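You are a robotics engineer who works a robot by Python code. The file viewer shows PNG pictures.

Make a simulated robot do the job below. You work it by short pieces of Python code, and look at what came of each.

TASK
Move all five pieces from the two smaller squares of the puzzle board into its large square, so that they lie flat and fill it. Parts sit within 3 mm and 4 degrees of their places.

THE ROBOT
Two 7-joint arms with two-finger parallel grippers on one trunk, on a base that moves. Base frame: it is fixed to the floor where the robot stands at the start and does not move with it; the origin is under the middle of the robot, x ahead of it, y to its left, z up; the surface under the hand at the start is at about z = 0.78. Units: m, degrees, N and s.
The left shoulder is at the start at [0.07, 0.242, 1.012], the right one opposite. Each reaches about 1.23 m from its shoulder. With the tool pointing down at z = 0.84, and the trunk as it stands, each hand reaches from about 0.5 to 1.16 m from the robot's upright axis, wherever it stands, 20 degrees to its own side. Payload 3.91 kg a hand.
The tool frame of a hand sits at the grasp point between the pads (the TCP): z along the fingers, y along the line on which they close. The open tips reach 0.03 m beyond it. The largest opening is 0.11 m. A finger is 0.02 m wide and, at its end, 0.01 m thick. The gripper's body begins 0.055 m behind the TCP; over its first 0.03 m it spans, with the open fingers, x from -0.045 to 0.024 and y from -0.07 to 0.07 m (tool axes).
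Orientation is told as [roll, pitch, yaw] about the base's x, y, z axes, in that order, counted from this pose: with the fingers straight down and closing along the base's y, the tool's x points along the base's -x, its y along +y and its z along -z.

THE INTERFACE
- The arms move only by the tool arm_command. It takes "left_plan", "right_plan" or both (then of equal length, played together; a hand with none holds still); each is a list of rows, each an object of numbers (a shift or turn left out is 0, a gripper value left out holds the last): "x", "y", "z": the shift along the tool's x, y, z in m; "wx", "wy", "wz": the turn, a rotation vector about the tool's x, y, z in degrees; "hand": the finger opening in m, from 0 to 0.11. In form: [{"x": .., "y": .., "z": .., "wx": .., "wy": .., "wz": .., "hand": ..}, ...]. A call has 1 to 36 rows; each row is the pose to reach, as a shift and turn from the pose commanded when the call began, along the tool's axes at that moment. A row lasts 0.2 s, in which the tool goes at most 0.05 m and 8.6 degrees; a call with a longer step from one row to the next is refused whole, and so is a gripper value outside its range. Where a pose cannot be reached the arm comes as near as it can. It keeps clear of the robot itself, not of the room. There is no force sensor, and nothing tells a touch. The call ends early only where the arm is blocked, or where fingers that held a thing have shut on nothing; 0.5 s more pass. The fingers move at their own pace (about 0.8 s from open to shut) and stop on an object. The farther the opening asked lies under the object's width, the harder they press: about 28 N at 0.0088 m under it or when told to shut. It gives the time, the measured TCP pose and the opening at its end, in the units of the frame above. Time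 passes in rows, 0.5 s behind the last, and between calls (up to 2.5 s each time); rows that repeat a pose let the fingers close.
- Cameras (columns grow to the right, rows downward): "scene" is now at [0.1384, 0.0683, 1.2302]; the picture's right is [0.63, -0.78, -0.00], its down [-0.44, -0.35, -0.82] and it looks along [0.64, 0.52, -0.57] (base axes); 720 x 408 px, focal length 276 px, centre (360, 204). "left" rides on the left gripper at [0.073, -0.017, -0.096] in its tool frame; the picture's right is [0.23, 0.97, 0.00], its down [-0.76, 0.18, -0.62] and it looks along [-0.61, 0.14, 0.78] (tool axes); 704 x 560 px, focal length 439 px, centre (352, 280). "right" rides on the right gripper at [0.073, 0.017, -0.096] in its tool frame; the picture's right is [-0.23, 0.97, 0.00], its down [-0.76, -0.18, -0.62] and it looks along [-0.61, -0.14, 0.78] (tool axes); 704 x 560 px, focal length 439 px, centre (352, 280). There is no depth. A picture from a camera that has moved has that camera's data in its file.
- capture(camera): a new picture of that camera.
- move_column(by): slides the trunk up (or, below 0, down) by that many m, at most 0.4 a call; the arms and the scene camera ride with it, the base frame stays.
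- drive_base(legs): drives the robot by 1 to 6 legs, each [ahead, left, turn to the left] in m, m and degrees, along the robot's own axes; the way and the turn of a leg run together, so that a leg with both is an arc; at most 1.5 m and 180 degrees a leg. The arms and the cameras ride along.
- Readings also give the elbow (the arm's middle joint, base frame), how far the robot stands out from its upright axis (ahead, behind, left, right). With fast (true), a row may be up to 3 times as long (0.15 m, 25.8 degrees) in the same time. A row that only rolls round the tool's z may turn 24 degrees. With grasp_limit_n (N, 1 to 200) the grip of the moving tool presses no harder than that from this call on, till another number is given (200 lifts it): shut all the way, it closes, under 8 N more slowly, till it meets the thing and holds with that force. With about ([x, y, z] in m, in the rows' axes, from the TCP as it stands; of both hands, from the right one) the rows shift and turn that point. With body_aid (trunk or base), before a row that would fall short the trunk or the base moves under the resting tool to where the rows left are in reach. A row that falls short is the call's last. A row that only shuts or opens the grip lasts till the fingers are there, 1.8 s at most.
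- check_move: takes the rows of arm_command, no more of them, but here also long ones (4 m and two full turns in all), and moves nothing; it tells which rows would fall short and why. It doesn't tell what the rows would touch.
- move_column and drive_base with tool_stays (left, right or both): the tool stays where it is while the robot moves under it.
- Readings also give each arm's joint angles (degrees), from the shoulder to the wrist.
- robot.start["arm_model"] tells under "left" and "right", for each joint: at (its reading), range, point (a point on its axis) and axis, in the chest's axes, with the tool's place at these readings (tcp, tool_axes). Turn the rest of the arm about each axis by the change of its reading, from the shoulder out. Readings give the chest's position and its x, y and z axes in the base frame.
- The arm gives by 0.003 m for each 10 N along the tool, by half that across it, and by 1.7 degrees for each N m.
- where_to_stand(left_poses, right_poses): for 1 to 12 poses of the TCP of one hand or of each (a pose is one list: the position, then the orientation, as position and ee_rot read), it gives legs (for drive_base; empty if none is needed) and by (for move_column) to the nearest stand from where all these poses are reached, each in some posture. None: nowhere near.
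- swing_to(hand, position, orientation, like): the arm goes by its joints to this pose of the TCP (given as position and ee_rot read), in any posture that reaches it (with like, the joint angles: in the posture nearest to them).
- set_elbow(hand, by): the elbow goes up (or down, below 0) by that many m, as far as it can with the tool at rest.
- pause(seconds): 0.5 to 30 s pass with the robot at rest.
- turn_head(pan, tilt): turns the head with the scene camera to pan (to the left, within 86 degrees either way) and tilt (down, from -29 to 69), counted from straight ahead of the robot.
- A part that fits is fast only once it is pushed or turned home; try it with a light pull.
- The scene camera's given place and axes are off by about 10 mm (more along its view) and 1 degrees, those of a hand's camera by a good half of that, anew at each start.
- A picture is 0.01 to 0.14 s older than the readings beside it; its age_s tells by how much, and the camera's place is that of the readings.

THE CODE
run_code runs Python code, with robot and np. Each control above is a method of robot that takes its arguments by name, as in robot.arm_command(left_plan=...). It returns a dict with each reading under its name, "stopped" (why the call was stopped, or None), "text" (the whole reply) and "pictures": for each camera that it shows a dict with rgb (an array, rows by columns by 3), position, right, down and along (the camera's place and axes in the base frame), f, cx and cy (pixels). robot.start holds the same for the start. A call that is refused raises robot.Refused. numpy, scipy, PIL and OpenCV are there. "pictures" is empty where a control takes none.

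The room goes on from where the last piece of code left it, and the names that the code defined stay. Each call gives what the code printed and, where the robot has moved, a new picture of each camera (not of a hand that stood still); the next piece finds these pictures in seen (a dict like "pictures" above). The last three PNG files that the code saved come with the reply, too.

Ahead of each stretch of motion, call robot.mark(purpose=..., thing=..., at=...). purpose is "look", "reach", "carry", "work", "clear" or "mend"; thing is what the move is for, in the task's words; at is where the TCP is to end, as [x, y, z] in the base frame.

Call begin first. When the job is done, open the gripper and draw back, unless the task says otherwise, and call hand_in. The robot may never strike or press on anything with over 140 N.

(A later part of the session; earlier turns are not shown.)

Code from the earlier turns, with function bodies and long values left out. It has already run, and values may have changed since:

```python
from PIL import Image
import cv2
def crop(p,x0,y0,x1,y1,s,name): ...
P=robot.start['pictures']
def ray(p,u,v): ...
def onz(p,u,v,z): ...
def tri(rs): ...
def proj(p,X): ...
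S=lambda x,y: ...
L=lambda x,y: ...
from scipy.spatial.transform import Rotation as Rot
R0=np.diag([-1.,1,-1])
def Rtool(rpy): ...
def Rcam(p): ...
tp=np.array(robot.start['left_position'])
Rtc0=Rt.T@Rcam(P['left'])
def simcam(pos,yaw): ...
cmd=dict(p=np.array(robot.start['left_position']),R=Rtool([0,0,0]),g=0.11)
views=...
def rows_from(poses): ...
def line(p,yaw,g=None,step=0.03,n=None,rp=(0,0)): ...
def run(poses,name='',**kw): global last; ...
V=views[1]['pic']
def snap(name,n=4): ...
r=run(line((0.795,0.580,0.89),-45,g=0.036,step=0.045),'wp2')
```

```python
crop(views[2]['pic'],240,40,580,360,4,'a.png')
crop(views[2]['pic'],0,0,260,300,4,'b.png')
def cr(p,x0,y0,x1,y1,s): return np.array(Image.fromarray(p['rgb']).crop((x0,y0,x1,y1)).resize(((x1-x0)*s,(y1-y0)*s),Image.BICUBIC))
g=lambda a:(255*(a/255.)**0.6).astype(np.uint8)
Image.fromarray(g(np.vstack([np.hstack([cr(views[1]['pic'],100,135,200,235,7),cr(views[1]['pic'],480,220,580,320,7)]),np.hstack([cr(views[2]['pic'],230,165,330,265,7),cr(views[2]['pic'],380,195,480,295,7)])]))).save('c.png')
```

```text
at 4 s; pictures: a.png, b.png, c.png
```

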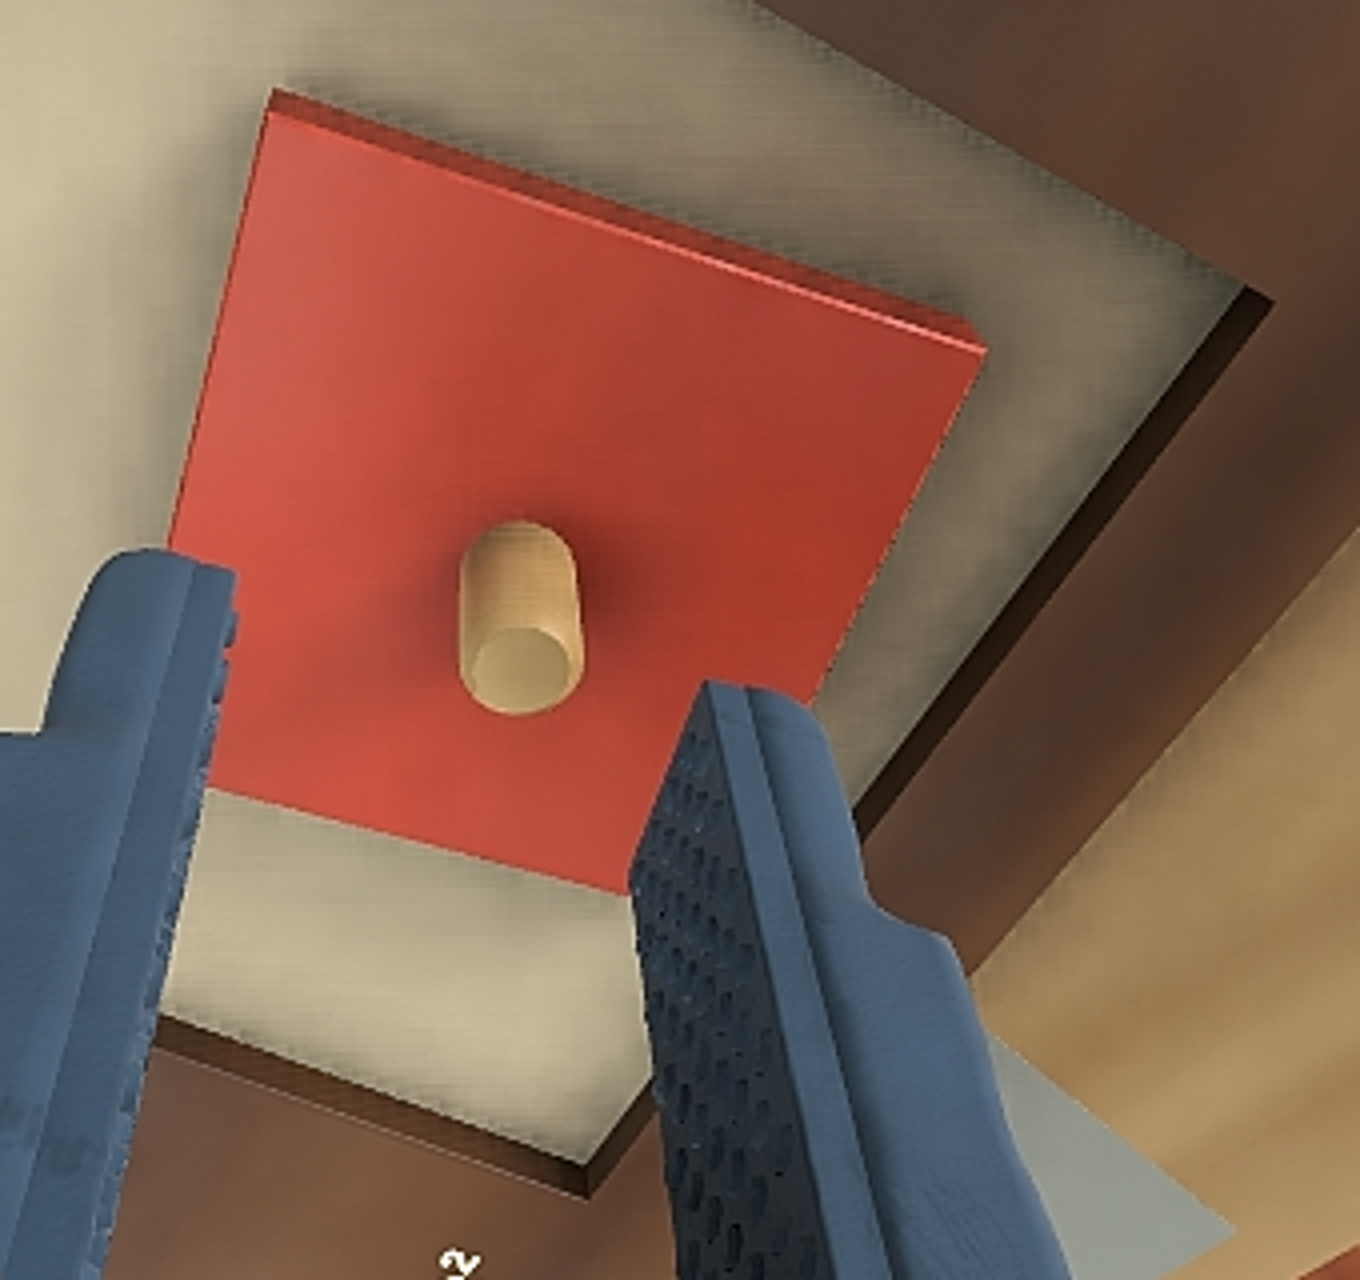

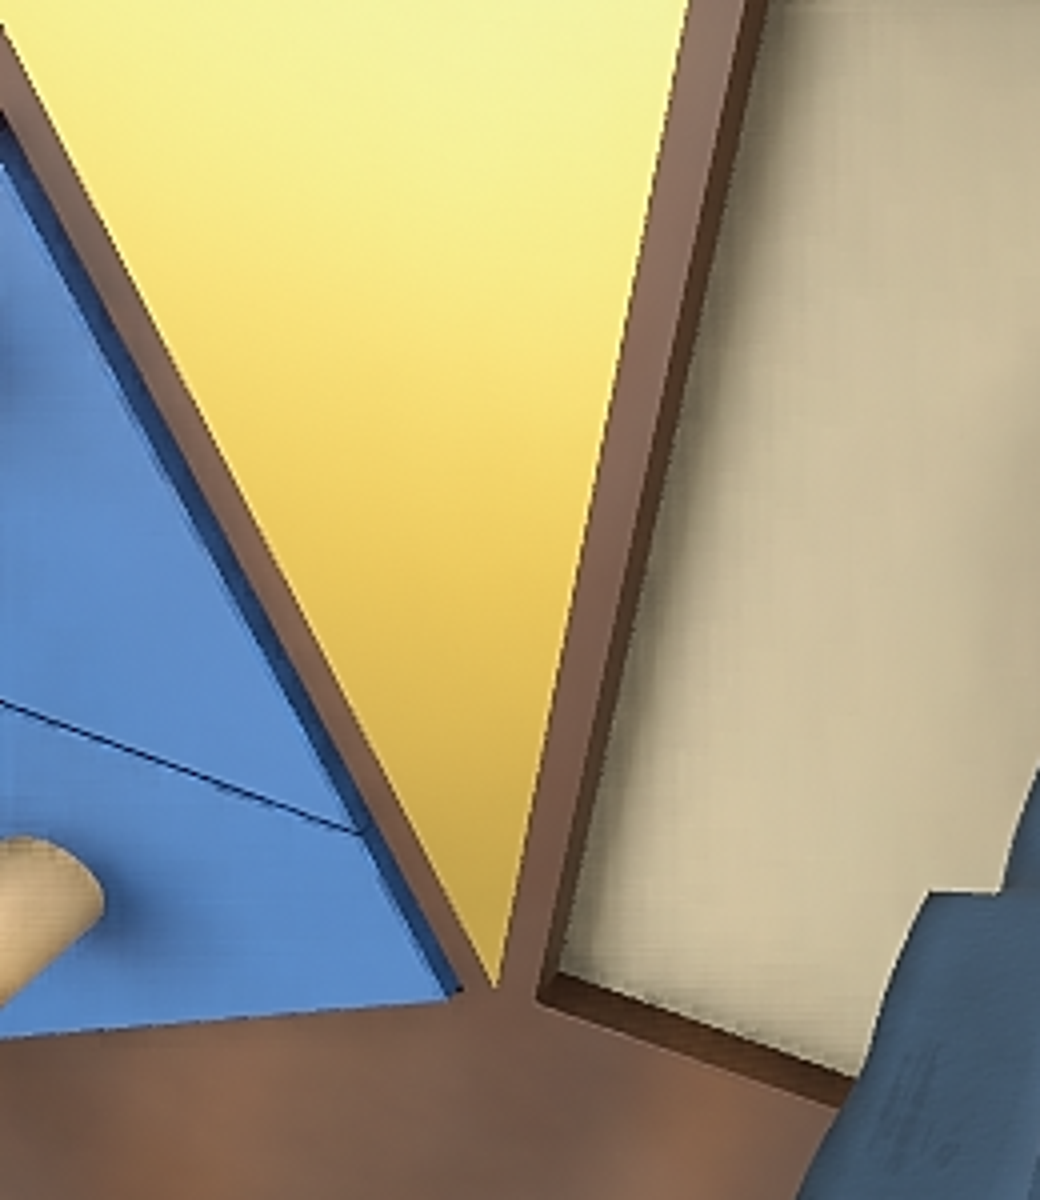

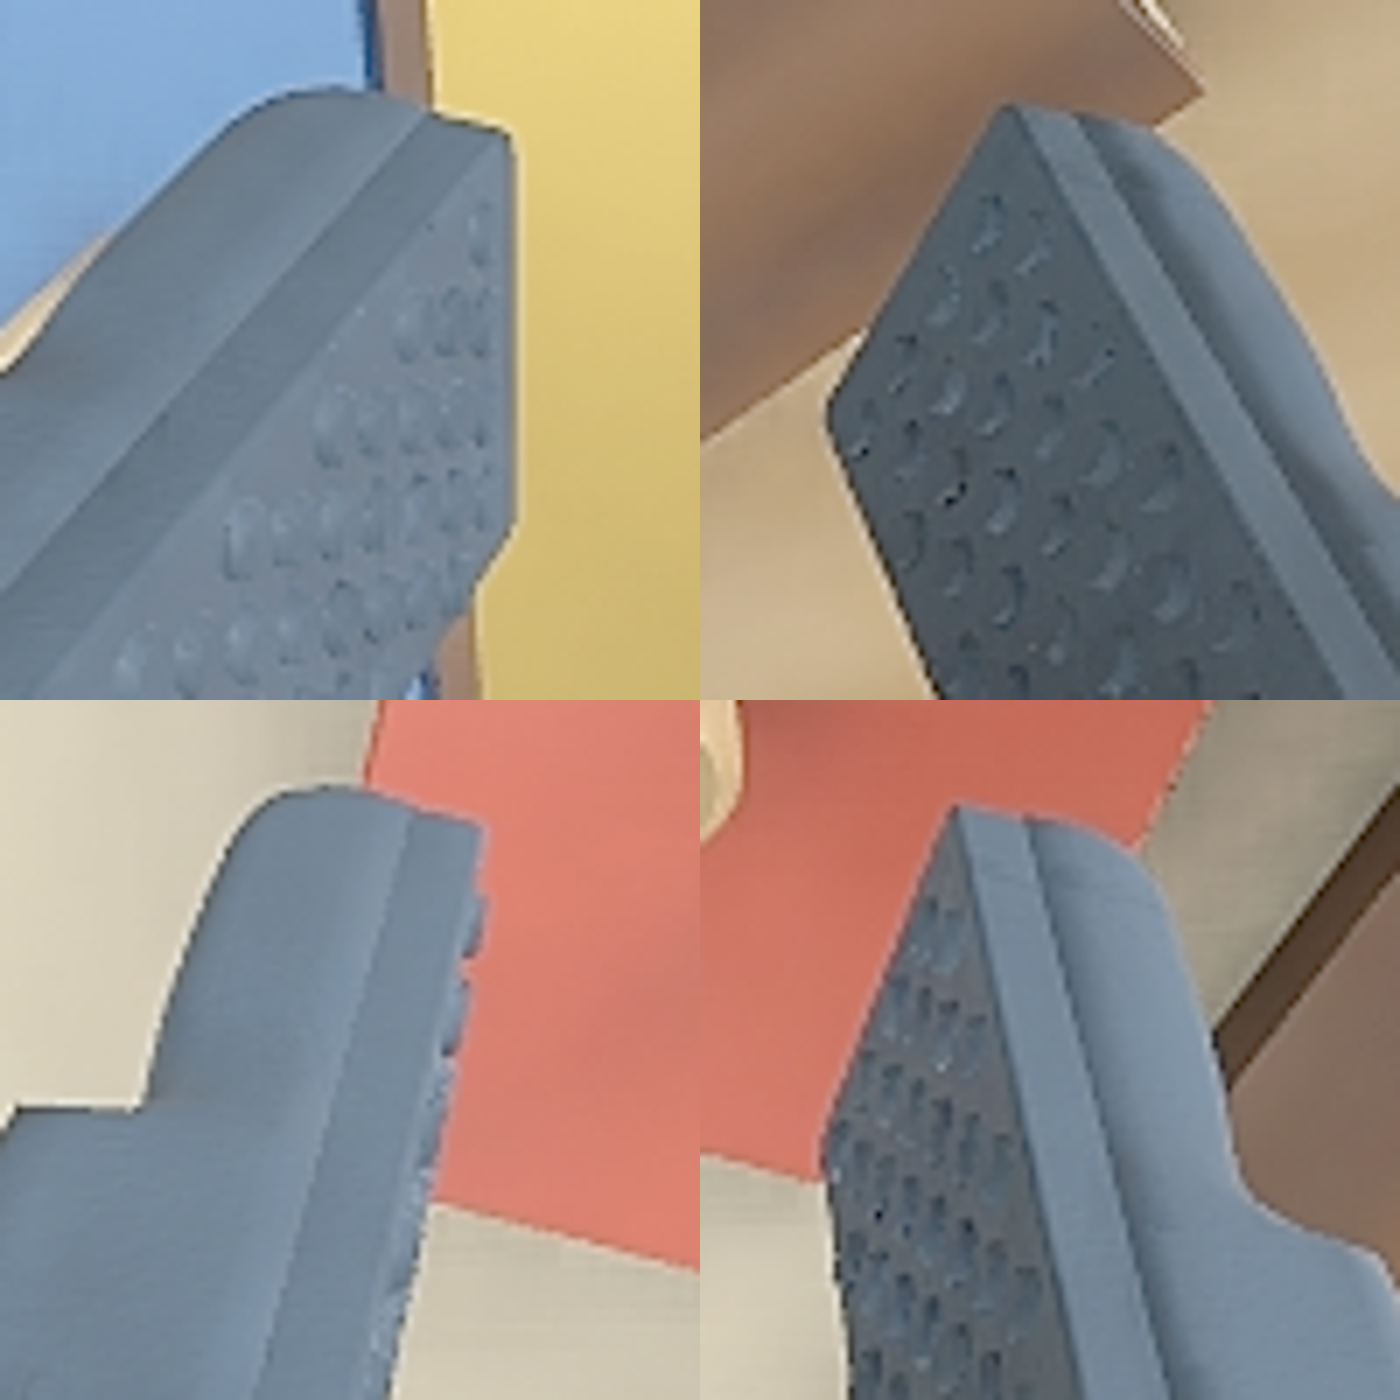

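```python
from scipy.optimize import least_squares
from scipy import ndimage as ndi
def orth(M):
    u,s,vt=np.linalg.svd(M);return u@vt
RtcN=orth(np.mean([Rtool(v['rpy']).T@Rcam(v['pic']) for v in views],0)); ttcN=np.array([0.073,-0.017,-0.096])
rv=lambda w:Rot.from_rotvec(w).as_matrix()
def Rz(a): c,s=np.cos(a),np.sin(a);return np.array([[c,-s,0],[s,c,0],[0,0,1]])
F=438.8;C0=np.array([352.,280.])
def pj(cam,X):
    d=(np.asarray(X,float)-cam[:3])@rv(cam[3:]);return C0+F*d[...,:2]/d[...,2:3]
def sq(cx,cy,a,h,z=0):
    return np.array([[h,h,0],[-h,h,0],[-h,-h,0],[h,-h,0]])@Rz(a).T+[cx,cy,z]
Q=dict(he=np.zeros(6),B=np.array([0.798,0.556,0.804,0,0,np.radians(34)]),H=np.array([0.074]),D=np.array([0.006]),T=np.array([0.008]),hr=np.array([0.038]),
 small=np.array([-0.135,0.095,0.039]),th=np.array([np.radians(31)]),tri=np.array([-0.078,0.072,-0.143,0.035,-0.078,-0.072]),red0=np.array([0.018,0.012,np.radians(7)]),kh=np.array([0.024]),fing=np.array([0.01,0.0003]))
def TB(Q): return Rz(Q['B'][5])@rv([Q['B'][3],Q['B'][4],0]),Q['B'][:3]
def HE(Q): return rv(Q['he'][3:])@RtcN,ttcN+Q['he'][:3]
def toolmeas(v):
    R1=Rtool(v['rpy']);R2=orth(Rcam(v['pic']))@RtcN.T;R=orth(R1+R2)
    return R,(v['p']+v['pic']['position']-R@ttcN)/2
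def caminit(Q,v):
    R,p=toolmeas(v);Rb,tb=TB(Q);Rh,th=HE(Q)
    return np.r_[Rb.T@(p+R@th-tb),Rot.from_matrix(Rb.T@R@Rh).as_rotvec()]
def toolvis(Q,i):
    c=Q['c%d'%i];Rb,tb=TB(Q);Rh,th=HE(Q);R=Rb@rv(c[3:])@Rh.T
    return R,Rb@c[:3]+tb-R@th
for i,v in enumerate(views): Q['c%d'%i]=caminit(Q,v)
def solve(Q,keys,fun,loss='linear',cov=False):
    sizes=[len(Q[k]) for k in keys];idx=np.cumsum([0]+sizes)
    def un(x):
        q=dict(Q)
        for j,k in enumerate(keys): q[k]=x[idx[j]:idx[j+1]].copy()
        return q
    s=least_squares(lambda x:fun(un(x)),np.concatenate([Q[k] for k in keys]),x_scale='jac',loss=loss,max_nfev=40)
    Q.update(un(s.x))
    sd=np.sqrt(np.abs(np.diag(np.linalg.pinv(s.jac.T@s.jac))))
    return s,{k:sd[idx[j]:idx[j+1]] for j,k in enumerate(keys)}
def pts(Q):
    H,D,T=Q['H'][0],Q['D'][0],Q['T'][0];o={}
    for n,p in zip(['FL','NL','NR','FR'],sq(0,0,0,H)): o['b'+n]=p;o['f'+n]=p-[0,0,D]
    for n,p in zip(['left','near','right','far'],sq(*Q['small'][:2],Q['th'][0],Q['small'][2])[[0,1,2,3]]): o['s_'+n]=p
    s=sq(*Q['small'][:2],Q['th'][0],Q['small'][2])
    o['s_far']=s[np.argmax(s[:,0])];o['s_near']=s[np.argmin(s[:,0])];o['s_left']=s[np.argmax(s[:,1])];o['s_right']=s[np.argmin(s[:,1])]
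    for n,p in zip(['Tl','Ta','Tr'],Q['tri'].reshape(3,2)): o[n]=np.r_[p,0]
    for n,p in zip(['FL','NL','NR','FR'],sq(*Q['red0'],Q['hr'][0],T-D)): o['r'+n]=p;o['q'+n]=p-[0,0,T]
    o['knob']=np.r_[Q['red0'][:2],T-D+Q['kh'][0]]
    return o
A1=lambda x,y:(140+x/4,90+y/4);A2=lambda x,y:(240+x/4,40+y/4);B2=lambda x,y:(x/4,y/4)
clk=[dict(bFL=L(817,829),bFR=L(487,917),bNL=L(611,503),s_far=L(612,478),s_left=L(739,286),s_near=L(473,93),s_right=L(361,322),Tl=L(602,491),Ta=L(353,338),rNL=L(612,649),rFL=L(747,799),rFR=L(585,869),rNR=L(441,731),knob=L(578,804)),
dict(bNL=A1(618,243),bFL=A1(1219,745),bFR=A1(727,1109),bNR=A1(154,768),fFR=A1(727,1084),Tl=A1(590,226),Tr=A1(130,763),Ta=A1(80,126),s_far=A1(597,194),s_right=A1(75,96),rNL=A1(727,540),rFL=A1(1069,735),rFR=A1(845,968),rNR=A1(524,808),qNL=A1(730,510),qFL=A1(1066,706),knob=A1(785,850)),
dict(bFL=A2(1276,301),bFR=A2(589,1201),fFR=A2(587,1166),rNL=A2(268,110),rFL=A2(987,351),qNL=A2(273,87),qFL=A2(969,320),knob=A2(521,671),bNR=B2(536,1001),fNR=B2(558,971),Tr=B2(496,992))]
fobs=[(0.1101,1,-1,(173.3,154.0)),(0.1101,-1,-1,(173.9,210.4)),(0.1101,1,1,(524.0,234.4)),(0.1101,-1,1,(497.9,278.9)),(0.0358,1,-1,(299.1,183.0)),(0.0358,1,1,(416.7,209.9)),(0.0358,-1,1,(397.1,259.6))]
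def r_fing(Q):
    Rh,th=HE(Q);cam=np.r_[th,Rot.from_matrix(Rh).as_rotvec()];w,e=Q['fing']
    return np.r_[np.concatenate([(pj(cam,[sx*w,sy*(gp/2+e),0.03])-uv)/0.7 for gp,sx,sy,uv in fobs]),(w-0.01)/0.001,(e-0.0003)/0.0004,Q['he'][:3]/0.005,Q['he'][3:]/0.01]
def r_kin(Q,ids):
    o=[]
    for i in ids:
        R,p=toolvis(Q,i);Rm,pm=toolmeas(views[i]);o+=[(p-pm)/0.0007,Rot.from_matrix(R@Rm.T).as_rotvec()/0.002]
    return np.r_[np.concatenate(o),Q['B'][3:5]/0.002]
def f0(Q):
    o=pts(Q);return np.r_[np.concatenate([(pj(Q['c%d'%i],o[k])-uv)/0.5 for i,c in enumerate(clk) for k,uv in c.items()]),r_fing(Q),r_kin(Q,range(3))]
s,sd=solve(Q,list(Q.keys()),f0)
for k in Q: print(k,Q[k],sd[k])
print(np.round(s.fun,1)); print(np.degrees(Q['th']),np.degrees(Q['B'][5]),np.degrees(Q['red0'][2]))
Rb,tb=TB(Q);print(Rb@pts(Q)['knob']+tb, toolvis(Q,2)[1])
```

```text
he [-0.001   0.0003  0.004   0.0102 -0.0035 -0.0158] [0.0004 0.0004 0.0005 0.0023 0.0025 0.002 ]
B [ 0.8026  0.5572  0.8008  0.0002 -0.0001  0.5838] [0.001  0.0007 0.0012 0.0018 0.0018 0.0025]
H [0.0735] [0.0003]
D [0.007] [0.0003]
T [0.0095] [0.0004]
hr [0.0383] [0.0002]
small [-0.1347  0.0903  0.0391] [0.0005 0.0005 0.0002]
th [0.5542] [0.0033]
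tri [-0.0783  0.073  -0.1447  0.0323 -0.0783 -0.0747] [0.0004 0.0005 0.0006 0.0004 0.0004 0.0005]
red0 [0.017  0.0133 0.1478] [0.0002 0.0002 0.0021]
kh [0.0221] [0.0004]
fing [0.0097 0.0007] [0.0001 0.0002]
c0 [-0.2172  0.2751  0.3611  2.0711  1.4722  0.5019] [0.0013 0.0014 0.0014 0.0024 0.0021 0.0034]
c1 [-0.1187  0.1808  0.267   2.3191  0.913   0.305 ] [0.001  0.0011 0.0012 0.0024 0.0018 0.0032]
c2 [-0.0262  0.0905  0.184   2.4173  0.5578  0.1761] [0.0006 0.0007 0.0009 0.0025 0.0016 0.0032]
[ 0.8  0.5 -0.6 -0.5  0.2  0.1 -1.1  1.1  0.7 -1.2  0.1  0.1 -0.4  1.3
 -0.3 -0.1  0.8 -0.6 -0.8 -0.6 -0.1  0.2 -0.1 -1.1 -0.1 -0.8  0.6  1.7
 -0.8  0.2 -0.4  0.2 -0.7 -0.2  0.6  1.2  0.3  0.7  0.2 -0.   0.2 -1.1
 -0.4  0.6 -0.6  0.   0.6 -0.8  0.4 -1.   0.2 -0.2 -0.7 -0.2  0.   1.6
  0.6  0.1 -0.4 -0.6  1.  -0.5  0.5 -0.2 -0.1 -0.6 -0.3  0.2 -1.2  0.1
  0.6  0.2  0.8  0.2 -0.5  0.4  0.  -0.4  0.1 -0.3 -0.1 -0.4  0.1  0.7
 -0.  -0.1 -0.4  0.8  0.1  0.2 -0.3  0.9  0.6 -0.1 -0.5 -0.1  0.6 -1.8
 -0.3  1.1 -0.2  0.1  0.8  1.  -0.3 -1.6  0.2  0.   0.3 -0.  -0.1 -0.2
 -0.1  0.5 -0.5 -0.  -0.1  0.5 -0.1 -0.6  0.2  0.1  0.1 -0.1  0.1 -0. ]
[31.7541] 33.449325786104595 8.469009556594148
[0.8094 0.5777 0.8253] [0.7931 0.5792 0.8924]
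at 4 s; pictures: none, as the robot has not moved
```

```python
Q['mid']=np.array([0,0,0.063]);Q['bs']=np.array([0.0622,0.0622]);Q['out']=np.array([-0.232,0.102,-0.165,0.150])
t=Q['tri'].reshape(3,2);th=Q['th'][0];nb=np.array([-np.cos(th),-np.sin(th)])
Q['mid'][:2]=(t[1]+t[2])/2+nb*(0.0048+0.063)
def bluepoly(Q):
    # cut corner at origin, piece in quadrant +x,+y ; outer normals at th and th+90
    th=Q['th'][0];n1=np.array([np.cos(th),np.sin(th)]);n2=np.array([-np.sin(th),np.cos(th)]);d1,d2=Q['bs']
    return np.array([[0,0],[d1/n1[0],0],n1*d1+n2*d2,[0,d2/n2[1]]])
def shape(Q,name):
    return sq(0,0,0,Q['hr'][0])[:,:2] if name.startswith('red') else bluepoly(Q)
def knobxy(Q,name): return np.zeros(2) if name.startswith('red') else Q['bk']
def centroid(p):
    q=np.roll(p,-1,0);c=p[:,0]*q[:,1]-q[:,0]*p[:,1];return ((p+q)*c[:,None]).sum(0)/(3*c.sum())
Q['bk']=centroid(bluepoly(Q));Q['kr']=np.array([0.006])
def ppose(Q,name):
    q=Q[name];R=Rz(q[2]);t=np.array([q[0],q[1],-Q['D'][0]])
    if len(q)>3:
        k=np.r_[knobxy(Q,name),0];R2=rv([q[4],q[5],0])@R;t=t+[0,0,q[3]]+R@k-R2@k;R=R2
    return R,t
def geo(Q,name):
    # (top, bottom) corner arrays, counter-clockwise
    D=Q['D'][0]
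    if name=='big': a=sq(0,0,0,Q['H'][0]);return a,a-[0,0,D]
    if name in('small','mid'): a=sq(*Q[name][:2],Q['th'][0],Q[name][2]);return a,a-[0,0,D]
    if name=='tri': a=np.c_[Q['tri'].reshape(3,2),np.zeros(3)];return a,a
    if name=='out': x0,x1,y0,y1=Q['out'];a=np.array([[x1,y1,0],[x0,y1,0],[x0,y0,0],[x1,y0,0]]);return a,a-[0,0,D]
    s=shape(Q,name);R,t=ppose(Q,name);b=np.c_[s,np.zeros(4)]
    return (b+[0,0,Q['T'][0]])@R.T+t,b@R.T+t
def hit_prism(o,X,poly,z0,z1,R,t,m):
    o=(o-t)@R;X=(X-t)@R;d=X-o;lo=np.zeros(len(X));hi=np.ones(len(X))
    e=np.roll(poly,-1,0)-poly;n=np.c_[e[:,1],-e[:,0],np.zeros(len(e))];n/=np.linalg.norm(n,axis=1)[:,None]
    pl=[(n[j],n[j,:2]@poly[j]+m) for j in range(len(e))]+[(np.array([0,0,1.]),z1),(np.array([0,0,-1.]),-z0)]
    for nn,c in pl:
        den=d@nn;tt=(c-o@nn)/np.where(np.abs(den)<1e-12,1e-12,den)
        hi=np.where(den>=0,np.minimum(hi,tt),hi);lo=np.where(den<0,np.maximum(lo,tt),lo)
    return lo<hi
def inpoly(Pp,poly,m=0):
    e=np.roll(poly,-1,0)-poly;n=np.c_[e[:,1],-e[:,0]];n/=np.linalg.norm(n,axis=1)[:,None]
    return np.all(Pp[:,:2]@n.T-(n*poly[:,:2]).sum(1)<m,1)
circ=np.c_[np.cos(np.arange(12)*np.pi/6),np.sin(np.arange(12)*np.pi/6)]
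def visible(Q,i,X,own,m=0.0009):
    o=Q['c%d'%i][:3];ok=np.ones(len(X),bool)
    for nm in views[i]['pcs']:
        R,t=ppose(Q,nm);T=Q['T'][0]
        Xe=X+(X-o)/np.linalg.norm(X-o,axis=1)[:,None]*0.002
        if nm!=own: ok&=~hit_prism(o,Xe,shape(Q,nm),0,T,R,t,m)
        ok&=~hit_prism(o,X,circ*0.006+knobxy(Q,nm),T,T+Q['kh'][0]+.001,R,t,0.002)
    if X[:,2].min()<-1e-4:
        Y=o+(X-o)*((0-o[2])/(X[:,2]-o[2]))[:,None];ins=np.zeros(len(X),bool)
        for nm in('big','small','mid'): ins|=inpoly(Y,geo(Q,nm)[0],-0.0008)
        ok&=ins|(X[:,2]>0)
    return ok
def robotmask(v):
    if 'mask' in v: return v['mask']
    m=np.zeros((560,704),np.uint8);cv2.fillPoly(m,[np.array([[0,336],[704,447],[704,560],[0,560]])],1)
    Rh,th=HE(Q);cam=np.r_[th,Rot.from_matrix(Rh).as_rotvec()];g=v['gap']/2
    for sy in(-1,1):
        for w,t_,z0,z1 in[(0.0105,0.0115,0.0,0.0305),(0.0105,0.017,-0.05,0.012),(0.014,0.02,-0.06,-0.028)]:
            c=np.array([[x,sy*y,z] for x in(-w,w) for y in(g-0.0003,g+t_) for z in(z0,z1)])
            cv2.fillConvexPoly(m,cv2.convexHull(pj(cam,c).astype(np.int32)),1)
    v['mask']=cv2.dilate(m,np.ones((9,9),np.uint8))>0;return v['mask']
def measure(Q,i,rad=2.5,names=None):
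    v=views[i];cam=Q['c%d'%i];img=v['pic'].get('avg',v['pic']['rgb']).astype(np.float32);mask=robotmask(v)
    Y=img@np.array([.3,.59,.11],np.float32);feats=dict(Y=Y,r=img[...,0]-img[...,1],b=img[...,2]-img[...,0],R=img[...,0],B=img[...,2])
    obs=[]
    for nm in names or ['big','small','mid','tri','out']+v['pcs']:
        top,bot=geo(Q,nm);n=len(top)
        for j in range(n):
            a,b=top[j],top[(j+1)%n];e=b-a;no=np.array([e[1],-e[0],0]);no/=np.linalg.norm(no)
            ta,tb_=pj(cam,a),pj(cam,b);tt=(tb_-ta)/np.linalg.norm(tb_-ta);nn=np.array([tt[1],-tt[0]])
            mid=(a+b)/2
            if (pj(cam,mid+no*0.001)-pj(cam,mid))@nn<0: nn=-nn
            wall=(pj(cam,(bot[j]+bot[(j+1)%n])/2)-pj(cam,mid))@nn   # >0: bottom edge seen outward of top
            # (level, feature, sign of change going outward, min gradient)
            if nm in('big','small','mid'):
                if wall>0.3: es=[(0,'Y',-1,6)]
                elif wall<-3: es=[(1,'Y',-1,8),(0,'Y',1,4)]
                elif wall<-1.5: es=[(1,'Y',-1,8)]
                else: es=[]
            elif nm=='tri': es=[(0,'Y',-1,8)]
            elif nm=='out': es=[(0,'Y',1,6)] if wall<0 else []
            else:
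                f='r' if nm.startswith('red') else 'b'
                if wall<0.3: es=[(0,f,-1,6)]
                elif wall>2.5: es=[(1,f,-1,5),(0,f.upper(),-1,5)]
                elif wall>1.2: es=[(1,f,-1,5)]
                else: es=[]
            for lv,f,sg,mg in es:
                a,b=(top,bot)[lv][j],(top,bot)[lv][(j+1)%n];pa,pb=pj(cam,a),pj(cam,b);ln=np.linalg.norm(pb-pa)
                N=int(min(ln/6,70))
                if N<2: continue
                mm=0.0025/np.linalg.norm(b-a);X=a+(b-a)*np.linspace(mm,1-mm,N)[:,None];uv=pj(cam,X);tt=(pb-pa)/ln
                ok=(uv[:,0]>6)&(uv[:,0]<698)&(uv[:,1]>6)&(uv[:,1]<554)&visible(Q,i,X,nm)
                uv=uv[ok];uv=uv[~mask[uv[:,1].astype(int),uv[:,0].astype(int)]]
                if len(uv)<2: continue
                ss=np.arange(-rad-.5,rad+.51,.25);G=uv[:,None,None]+ss[None,:,None,None]*nn+np.arange(-3,4)[None,None,:,None]*tt-0.5
                def prof(f): 
                    pr=ndi.map_coordinates(feats[f],[G[...,1],G[...,0]],order=1,mode='nearest').mean(2);return pr[:,4:]-pr[:,:-4]
                gr=sg*prof(f);s2=ss[2:-2];out=[]
                for k in range(len(uv)):
                    m=np.argmax(gr[k])
                    if 0<m<len(s2)-1 and gr[k,m]>mg:
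                        w=np.clip(gr[k]-0.5*gr[k,m],0,None)*(np.abs(s2-s2[m])<1.6);out.append(uv[k]+nn*(w@s2)/w.sum())
                if len(out)>=2: obs.append((nm,lv,j,np.array(out),nn))
    v['obs']=obs;return obs
def r_edges(Q,i,split=False):
    cam=Q['c%d'%i];Rc=rv(cam[3:]);ca={};o=[]
    for nm,lv,j,uv,nn in views[i]['obs']:
        if nm not in ca: d=(np.array(geo(Q,nm))-cam[:3])@Rc;ca[nm]=C0+F*d[...,:2]/d[...,2:3]
        p=ca[nm][lv];a,b=p[j],p[(j+1)%len(p)];t=(b-a)/np.hypot(*(b-a));n=np.array([t[1],-t[0]])
        o.append((uv-a)@(n if n@nn>0 else -n))
    return o if split else np.concatenate(o)
def report(i):
    print('view',i,' '.join('%s%s%d:%+.2f/%.2f(%d)'%(nm,'tb'[lv],j,np.median(r),np.std(r),len(r)) for (nm,lv,j,uv,nn),r in zip(views[i]['obs'],r_edges(Q,i,True))))
def draw(i,name,box=(0,0,704,440),s=2,extra=()):
    x0,y0,x1,y1=box;im=cr(views[i]['pic'],*box,s).copy();cam=Q['c%d'%i];tf=lambda uv:np.round(((uv-[x0,y0])*s-.5)*16).astype(np.int32)
    for nm in ['big','small','mid','tri','out']+views[i]['pcs']:
        cv2.polylines(im,[tf(pj(cam,geo(Q,nm)[0]))],True,(0,255,0),1,cv2.LINE_AA,4)
        if nm in views[i]['pcs']:
            R,t=ppose(Q,nm)
            for z in(Q['T'][0],Q['T'][0]+Q['kh'][0]): cv2.polylines(im,[tf(pj(cam,np.c_[circ*Q['kr'][0]+knobxy(Q,nm),np.full(12,z)]@R.T+t))],True,(0,255,255),1,cv2.LINE_AA,4)
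    for o in views[i].get('obs',[]):
        for p in tf(o[3]): cv2.circle(im,tuple(int(a) for a in p),24,(255,0,255),-1,cv2.LINE_AA,4)
    Image.fromarray(im).save(name)
def onb(i,u,v,z=0):
    c=Q['c%d'%i];d=rv(c[3:])@np.r_[(np.array([u,v])-C0)/F,1];return c[:3]+d*(z-c[2])/d[2]
c=onb(0,*L(1035,826));print(c,onb(1,552,233.5));Q['out'][1]=c[0];Q['out'][3]=c[1]
for k in range(4): Q['b%d_0'%k]=np.r_[Q['mid'][:2],k*np.pi/2]
for i in range(3): views[i]['pcs']=['red0']+['b%d_0'%k for k in range(4)];measure(Q,i);report(i);draw(i,'abc'[i]+'.png')
```

```text
[0.0981 0.1515 0.    ] [0.0991 0.151  0.    ]
view 0 bigt0:-0.17/0.05(20) bigt1:+0.30/0.03(4) bigb2:+1.10/0.02(10) bigt2:+0.94/0.06(10) bigb3:+0.42/0.05(17) bigt3:+0.73/0.05(19) smallt0:-0.04/0.26(18) smallb1:+0.03/0.25(13) smallb2:+0.13/0.02(5) smallt2:+0.22/0.03(4) trit0:-0.16/0.04(4) trit2:+0.09/0.01(3) outt3:+1.27/0.08(28) red0b0:-0.44/0.04(11) red0t0:-0.15/0.05(11) red0b1:-0.30/0.17(10) red0t1:-0.04/0.10(10) red0t2:+0.90/0.05(11) red0t3:+0.50/0.08(9) b0_0t2:+0.37/0.09(5) b1_0t1:+0.36/0.08(15)
view 1 bigt0:+0.31/0.04(31) bigt1:+0.39/0.26(28) bigb2:+0.55/0.03(27) bigt2:+0.44/0.11(27) bigb3:+0.02/0.07(24) bigt3:+0.49/0.04(25) smallb1:-0.46/0.13(19) smallt1:+0.14/0.09(19) smallb2:-0.07/0.05(21) smallt2:+0.20/0.05(22) smallt3:-0.02/0.08(21) trit0:+0.36/0.09(21) trit1:+0.12/0.17(12) trit2:-0.21/0.03(29) outt3:+1.22/0.05(31) red0b0:+0.08/0.04(16) red0t0:+0.35/0.07(16) red0b1:-0.14/0.09(8) red0t1:+0.03/0.19(14) red0t2:+0.38/0.07(14) red0t3:+0.27/0.08(13) b0_0t1:+0.85/0.03(2) b0_0t2:+0.99/0.09(6) b1_0t1:+0.90/0.14(18) b3_0t1:+0.15/0.01(4) b3_0t2:+0.44/0.11(4)
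view 2 bigt0:-0.34/0.07(36) bigb1:-0.47/0.21(45) bigt1:+0.15/0.17(46) bigb2:+0.03/0.07(28) bigt2:+0.00/0.24(29) bigb3:-0.53/0.08(24) bigt3:+0.23/0.04(25) trit1:-0.66/0.26(47) trit2:+0.02/0.23(46) outt3:+1.33/0.07(33) red0b0:+0.07/0.10(30) red0t0:+0.30/0.05(31) red0t1:+0.02/0.08(15) red0t2:+0.03/0.07(16) red0t3:+0.03/0.02(13) b0_0t1:+2.03/0.16(27) b3_0t1:-0.43/0.04(17) b3_0t2:+1.64/0.08(7)
at 4 s; pictures: a.png, b.png, c.png
```

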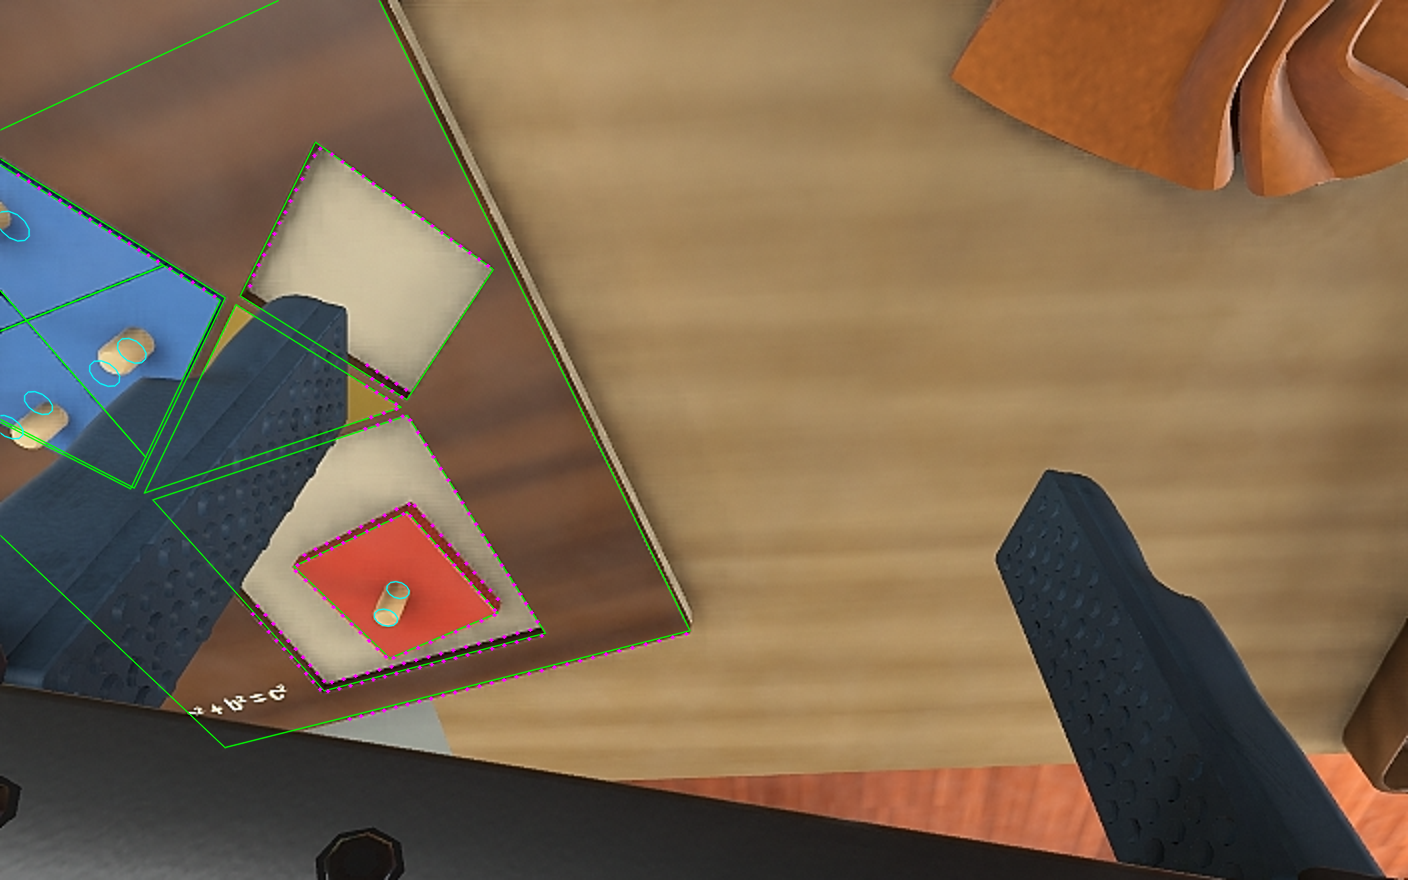

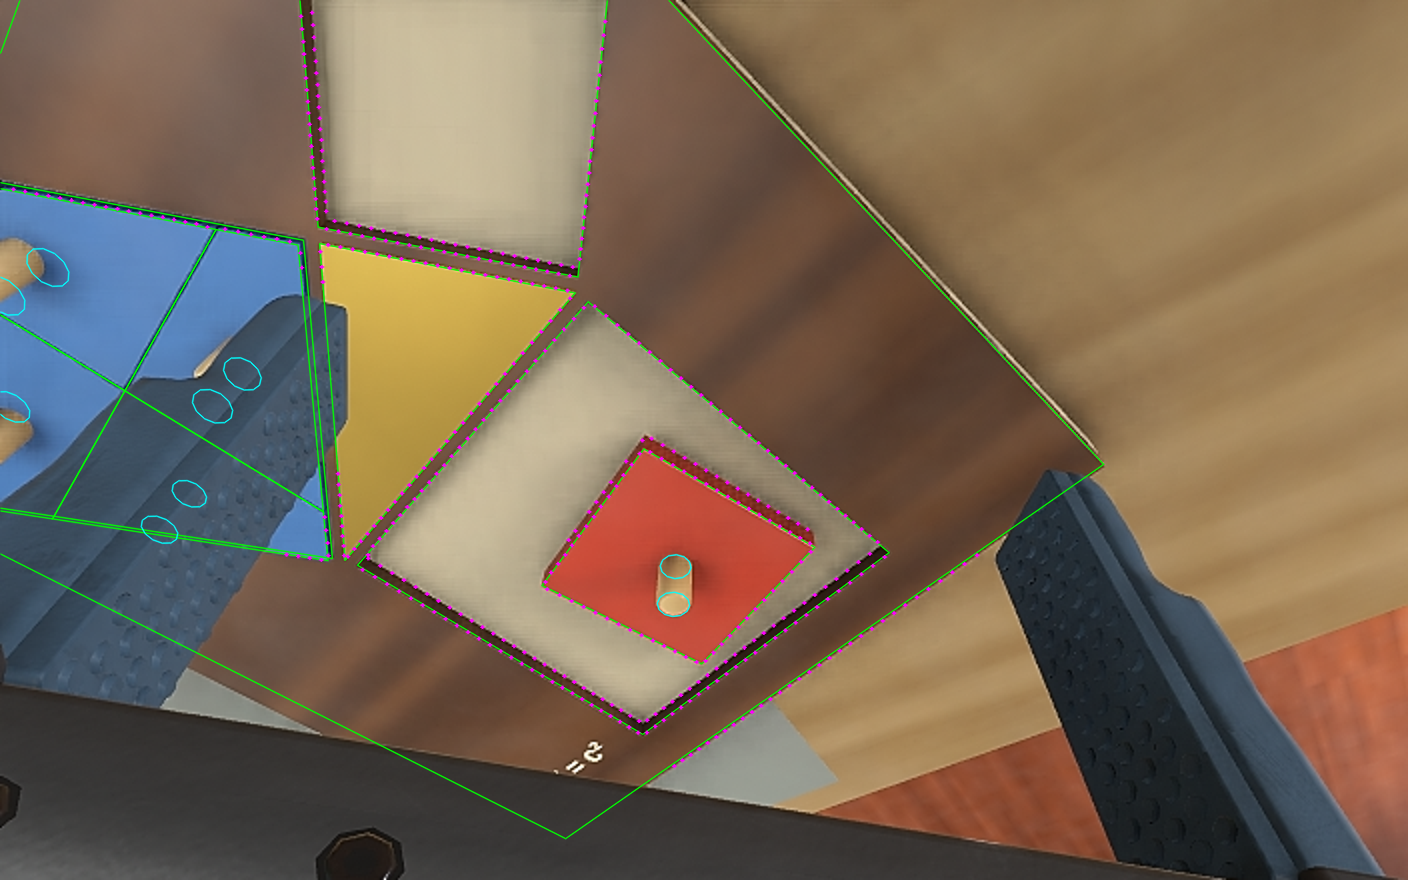

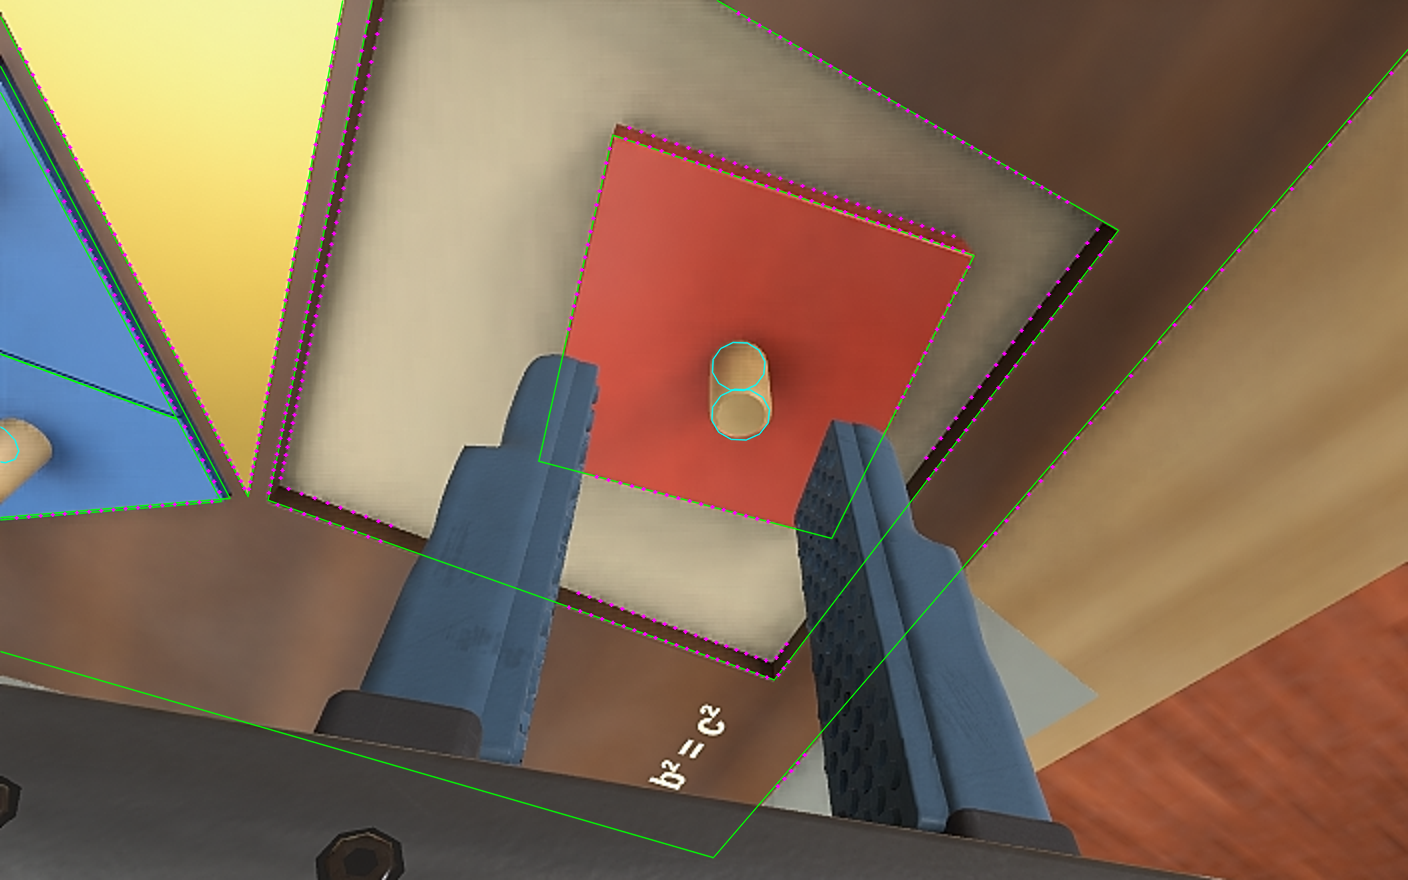

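```python
import time
soft=lambda r,c=1.5:np.sign(r)*c*np.sqrt(2*(np.sqrt(1+(r/c)**2)-1))
def fall(Q,ids): return np.r_[np.concatenate([soft(r_edges(Q,i)/0.15)*0.4 for i in ids]),r_fing(Q),r_kin(Q,ids),(Q['out']-out0)/0.02]
out0=Q['out'].copy()
t0=time.time()
for it in range(2):
    for i in range(3): measure(Q,i,names=['big','small','tri','out','red0'])
    s,sd=solve(Q,['he','B','H','D','T','hr','small','th','tri','red0','fing','out','c0','c1','c2'],lambda q:fall(q,range(3)))
np.set_printoptions(precision=5,suppress=True,linewidth=160)
for k in sd: print(k,Q[k],sd[k])
for i in range(3): report(i)
t=Q['tri'].reshape(3,2)
for j in range(3): d=t[(j+1)%3]-t[j];print(np.hypot(*d),np.degrees(np.arctan2(d[1],d[0]))%90)
print(np.degrees(Q['th']),np.degrees(Q['B'][5]),np.degrees(Q['red0'][2]),time.time()-t0)
Rb,tb=TB(Q);print(Rb@pts(Q)['knob']+tb)
def rpy(R): return Rot.from_matrix(R@R0).as_euler('xyz',degrees=True)
for i in range(3): R,p=toolvis(Q,i);print(p,rpy(R),p-views[i]['cp'])
for q in[(168,421),(38,531)]: print(onb(0,*L(*q),0.0245)[:2]-Q['mid'][:2])
print(Q['bk'])
```

```text
he [-0.00123  0.0001   0.00377  0.0086  -0.00124 -0.01591] [0.00038 0.00034 0.00053 0.00184 0.00189 0.00194]
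B [ 0.80327  0.55707  0.79937 -0.00062  0.00005  0.5825 ] [0.00085 0.00065 0.00111 0.00158 0.00163 0.00216]
H [0.07414] [0.00024]
D [0.00748] [0.00006]
T [0.00945] [0.00011]
hr [0.03872] [0.00013]
small [-0.13532  0.0907   0.03929] [0.00044 0.00031 0.00013]
th [0.55448] [0.00122]
tri [-0.07884  0.07372 -0.14536  0.03273 -0.07899 -0.07451] [0.00027 0.00028 0.00049 0.00018 0.00027 0.00028]
red0 [0.01724 0.01336 0.14999] [0.00007 0.00007 0.00079]
fing [0.00972 0.00077] [0.00011 0.00018]
out [-0.232    0.09965 -0.165    0.15154] [0.02    0.00033 0.02    0.02   ]
c0 [-0.21823  0.27439  0.36289  2.07365  1.47505  0.50546] [0.00094 0.00097 0.0012  0.00122 0.00086 0.00174]
c1 [-0.11952  0.18074  0.26857  2.32186  0.91374  0.3077 ] [0.0005  0.00065 0.00088 0.00084 0.00073 0.00108]
c2 [-0.02673  0.09072  0.18574  2.41968  0.55847  0.17872] [0.00022 0.00032 0.00061 0.00056 0.00047 0.00107]
view 0 bigt0:+0.06/0.05(20) bigt1:+0.33/0.03(4) bigb2:+0.13/0.02(10) bigt2:-0.32/0.05(10) bigb3:-0.07/0.02(18) bigt3:+0.02/0.05(19) smallt0:+0.07/0.27(18) smallb1:+0.03/0.24(13) smallb2:+0.03/0.02(5) smallt2:-0.12/0.02(4) trit0:-0.15/0.03(4) trit2:+0.00/0.01(3) outt3:-0.02/0.05(27) red0b0:-0.25/0.04(11) red0t0:-0.03/0.06(11) red0b1:-0.21/0.20(10) red0t1:-0.05/0.11(10) red0t2:+0.09/0.04(11) red0t3:-0.02/0.06(9)
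view 1 bigt0:+0.11/0.04(31) bigt1:+0.17/0.39(29) bigb2:+0.15/0.03(27) bigt2:-0.30/0.09(27) bigb3:-0.11/0.02(24) bigt3:+0.06/0.03(25) smallb1:-0.19/0.11(19) smallt1:+0.18/0.09(19) smallb2:+0.03/0.05(21) smallt2:+0.04/0.05(22) smallt3:-0.05/0.07(21) trit0:+0.00/0.05(21) trit1:+0.05/0.10(11) trit2:+0.01/0.05(29) outt3:+0.02/0.04(31) red0b0:-0.21/0.04(16) red0t0:-0.04/0.05(16) red0b1:-0.22/0.10(10) red0t1:-0.10/0.18(14) red0t2:+0.09/0.06(14) red0t3:-0.07/0.06(13)
view 2 bigt0:-0.06/0.06(36) bigb1:-0.21/0.07(45) bigt1:+0.17/0.04(46) bigb2:+0.12/0.07(28) bigt2:-0.35/0.22(29) bigb3:-0.10/0.02(24) bigt3:+0.28/0.09(25) trit1:-0.00/0.06(48) trit2:-0.01/0.06(46) outt3:+0.01/0.05(32) red0b0:+0.00/0.04(30) red0t0:+0.07/0.05(31) red0t1:+0.12/0.07(15) red0t2:-0.03/0.03(16) red0t3:-0.00/0.06(14)
0.07813189837233611 31.64405413229173
0.1261178796985556 31.750107189610297
0.1482357404930596 89.94188342225189
[31.76923] 33.37455085066028 8.593909900185736 1.5046002864837646
[0.81031 0.57773 0.82339]
[0.5416  0.68323 1.06976] [-0.06035  0.07777  0.04993] [ 0.0005  -0.00027  0.00056]
[0.67531 0.62358 0.97566] [ -0.11981  -0.07165 -27.87323] [ 0.00031 -0.00142  0.00066]
[0.79321 0.57945 0.89249] [ -0.2962    0.19394 -44.8847 ] [-0.00179 -0.00055  0.00249]
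[0.02202 0.04097]
[ 0.03777 -0.02131]
[0.02646 0.03319]
at 4 s; pictures: none, as the robot has not moved
```

```python
def locate(i,pcs,free=(),rads=(6,3,1.8),prior=None,use=None):
    v=views[i];v['pcs']=list(pcs);k='c%d'%i
    if k not in Q: Q[k]=caminit(Q,v)
    for rad in rads:
        measure(Q,i,rad,names=['big','small','tri','out']+list(use if use is not None else free))
        p0={n:Q[n].copy() for n in free}
        def f(q): return np.concatenate([soft(r_edges(q,i)/0.15)*0.4,r_kin(q,[i])]+[(q[n]-p0[n])/np.array([.003,.003,.05,.003,.03,.03])[:len(p0[n])] for n in free]+([prior(q)] if prior else []))
        s,sd=solve(Q,[k]+list(free),f)
    report(i);R,p=toolvis(Q,i);print('tool by vision',p,rpy(R),'minus cmd mm',(p-v['cp'])*1e3,'minus reading',(p-toolmeas(v)[1])*1e3)
    for n in free: u=np.array([1e3,1e3,57.296,1e3,57.296,57.296])[:len(Q[n])];print(n,np.round(Q[n]*u,2),'+-',np.round(sd[n]*u,2))
def knob_tool(i,n):
    R,t=ppose(Q,n);Rb,tb=TB(Q);Rt,p=toolvis(Q,i);return Rt.T@(Rb@(R@np.r_[knobxy(Q,n),Q['T'][0]]+t)+tb-p)
Q['bk']=np.array([0.0217,0.0394])
r=run(line((0.8110,0.5781,0.8348),-45,n=6),'at red')
v=snap('at red');blues=['b%d_0'%k for k in range(4)]
locate(3,['red0']+blues,use=['red0']);print(knob_tool(3,'red0'));draw(3,'a.png')
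```

```text
at red stopped None t 6.0 pos [0.8089, 0.5775, 0.8378] cmd [0.811  0.5781 0.8348] rot [-0.2, 0.2, -44.8] gap 0.0356
view 3 [0.8089 0.5775 0.8378] [ -0.2   0.2 -44.8] cam in tool [ 0.07175 -0.01854 -0.09639] [ 0.03481 -0.11657 -0.19923]
view 3 bigt0:-0.20/0.18(23) bigb1:-0.55/0.12(51) bigt1:+0.08/0.11(52) bigb2:-0.03/0.10(33) bigt2:-0.01/0.34(24) bigb3:-0.25/0.05(32) bigt3:+0.41/0.10(30) trit1:+0.10/0.02(12) trit2:-0.13/0.16(51) outt3:-0.05/0.03(19) red0b0:+0.05/0.05(42) red0t0:+0.08/0.07(45) red0t1:+0.32/0.04(21) red0t2:+0.15/0.03(19) red0t3:+0.26/0.10(17)
tool by vision [0.80909 0.57639 0.83784] [ -0.21544   0.11533 -44.84892] minus cmd mm [-1.90899 -1.70609  3.03834] minus reading [ 0.2912  -0.13024 -0.14891]
[-0.00001  0.00194  0.03651]
at 6 s; pictures: scene, left, a.png
```

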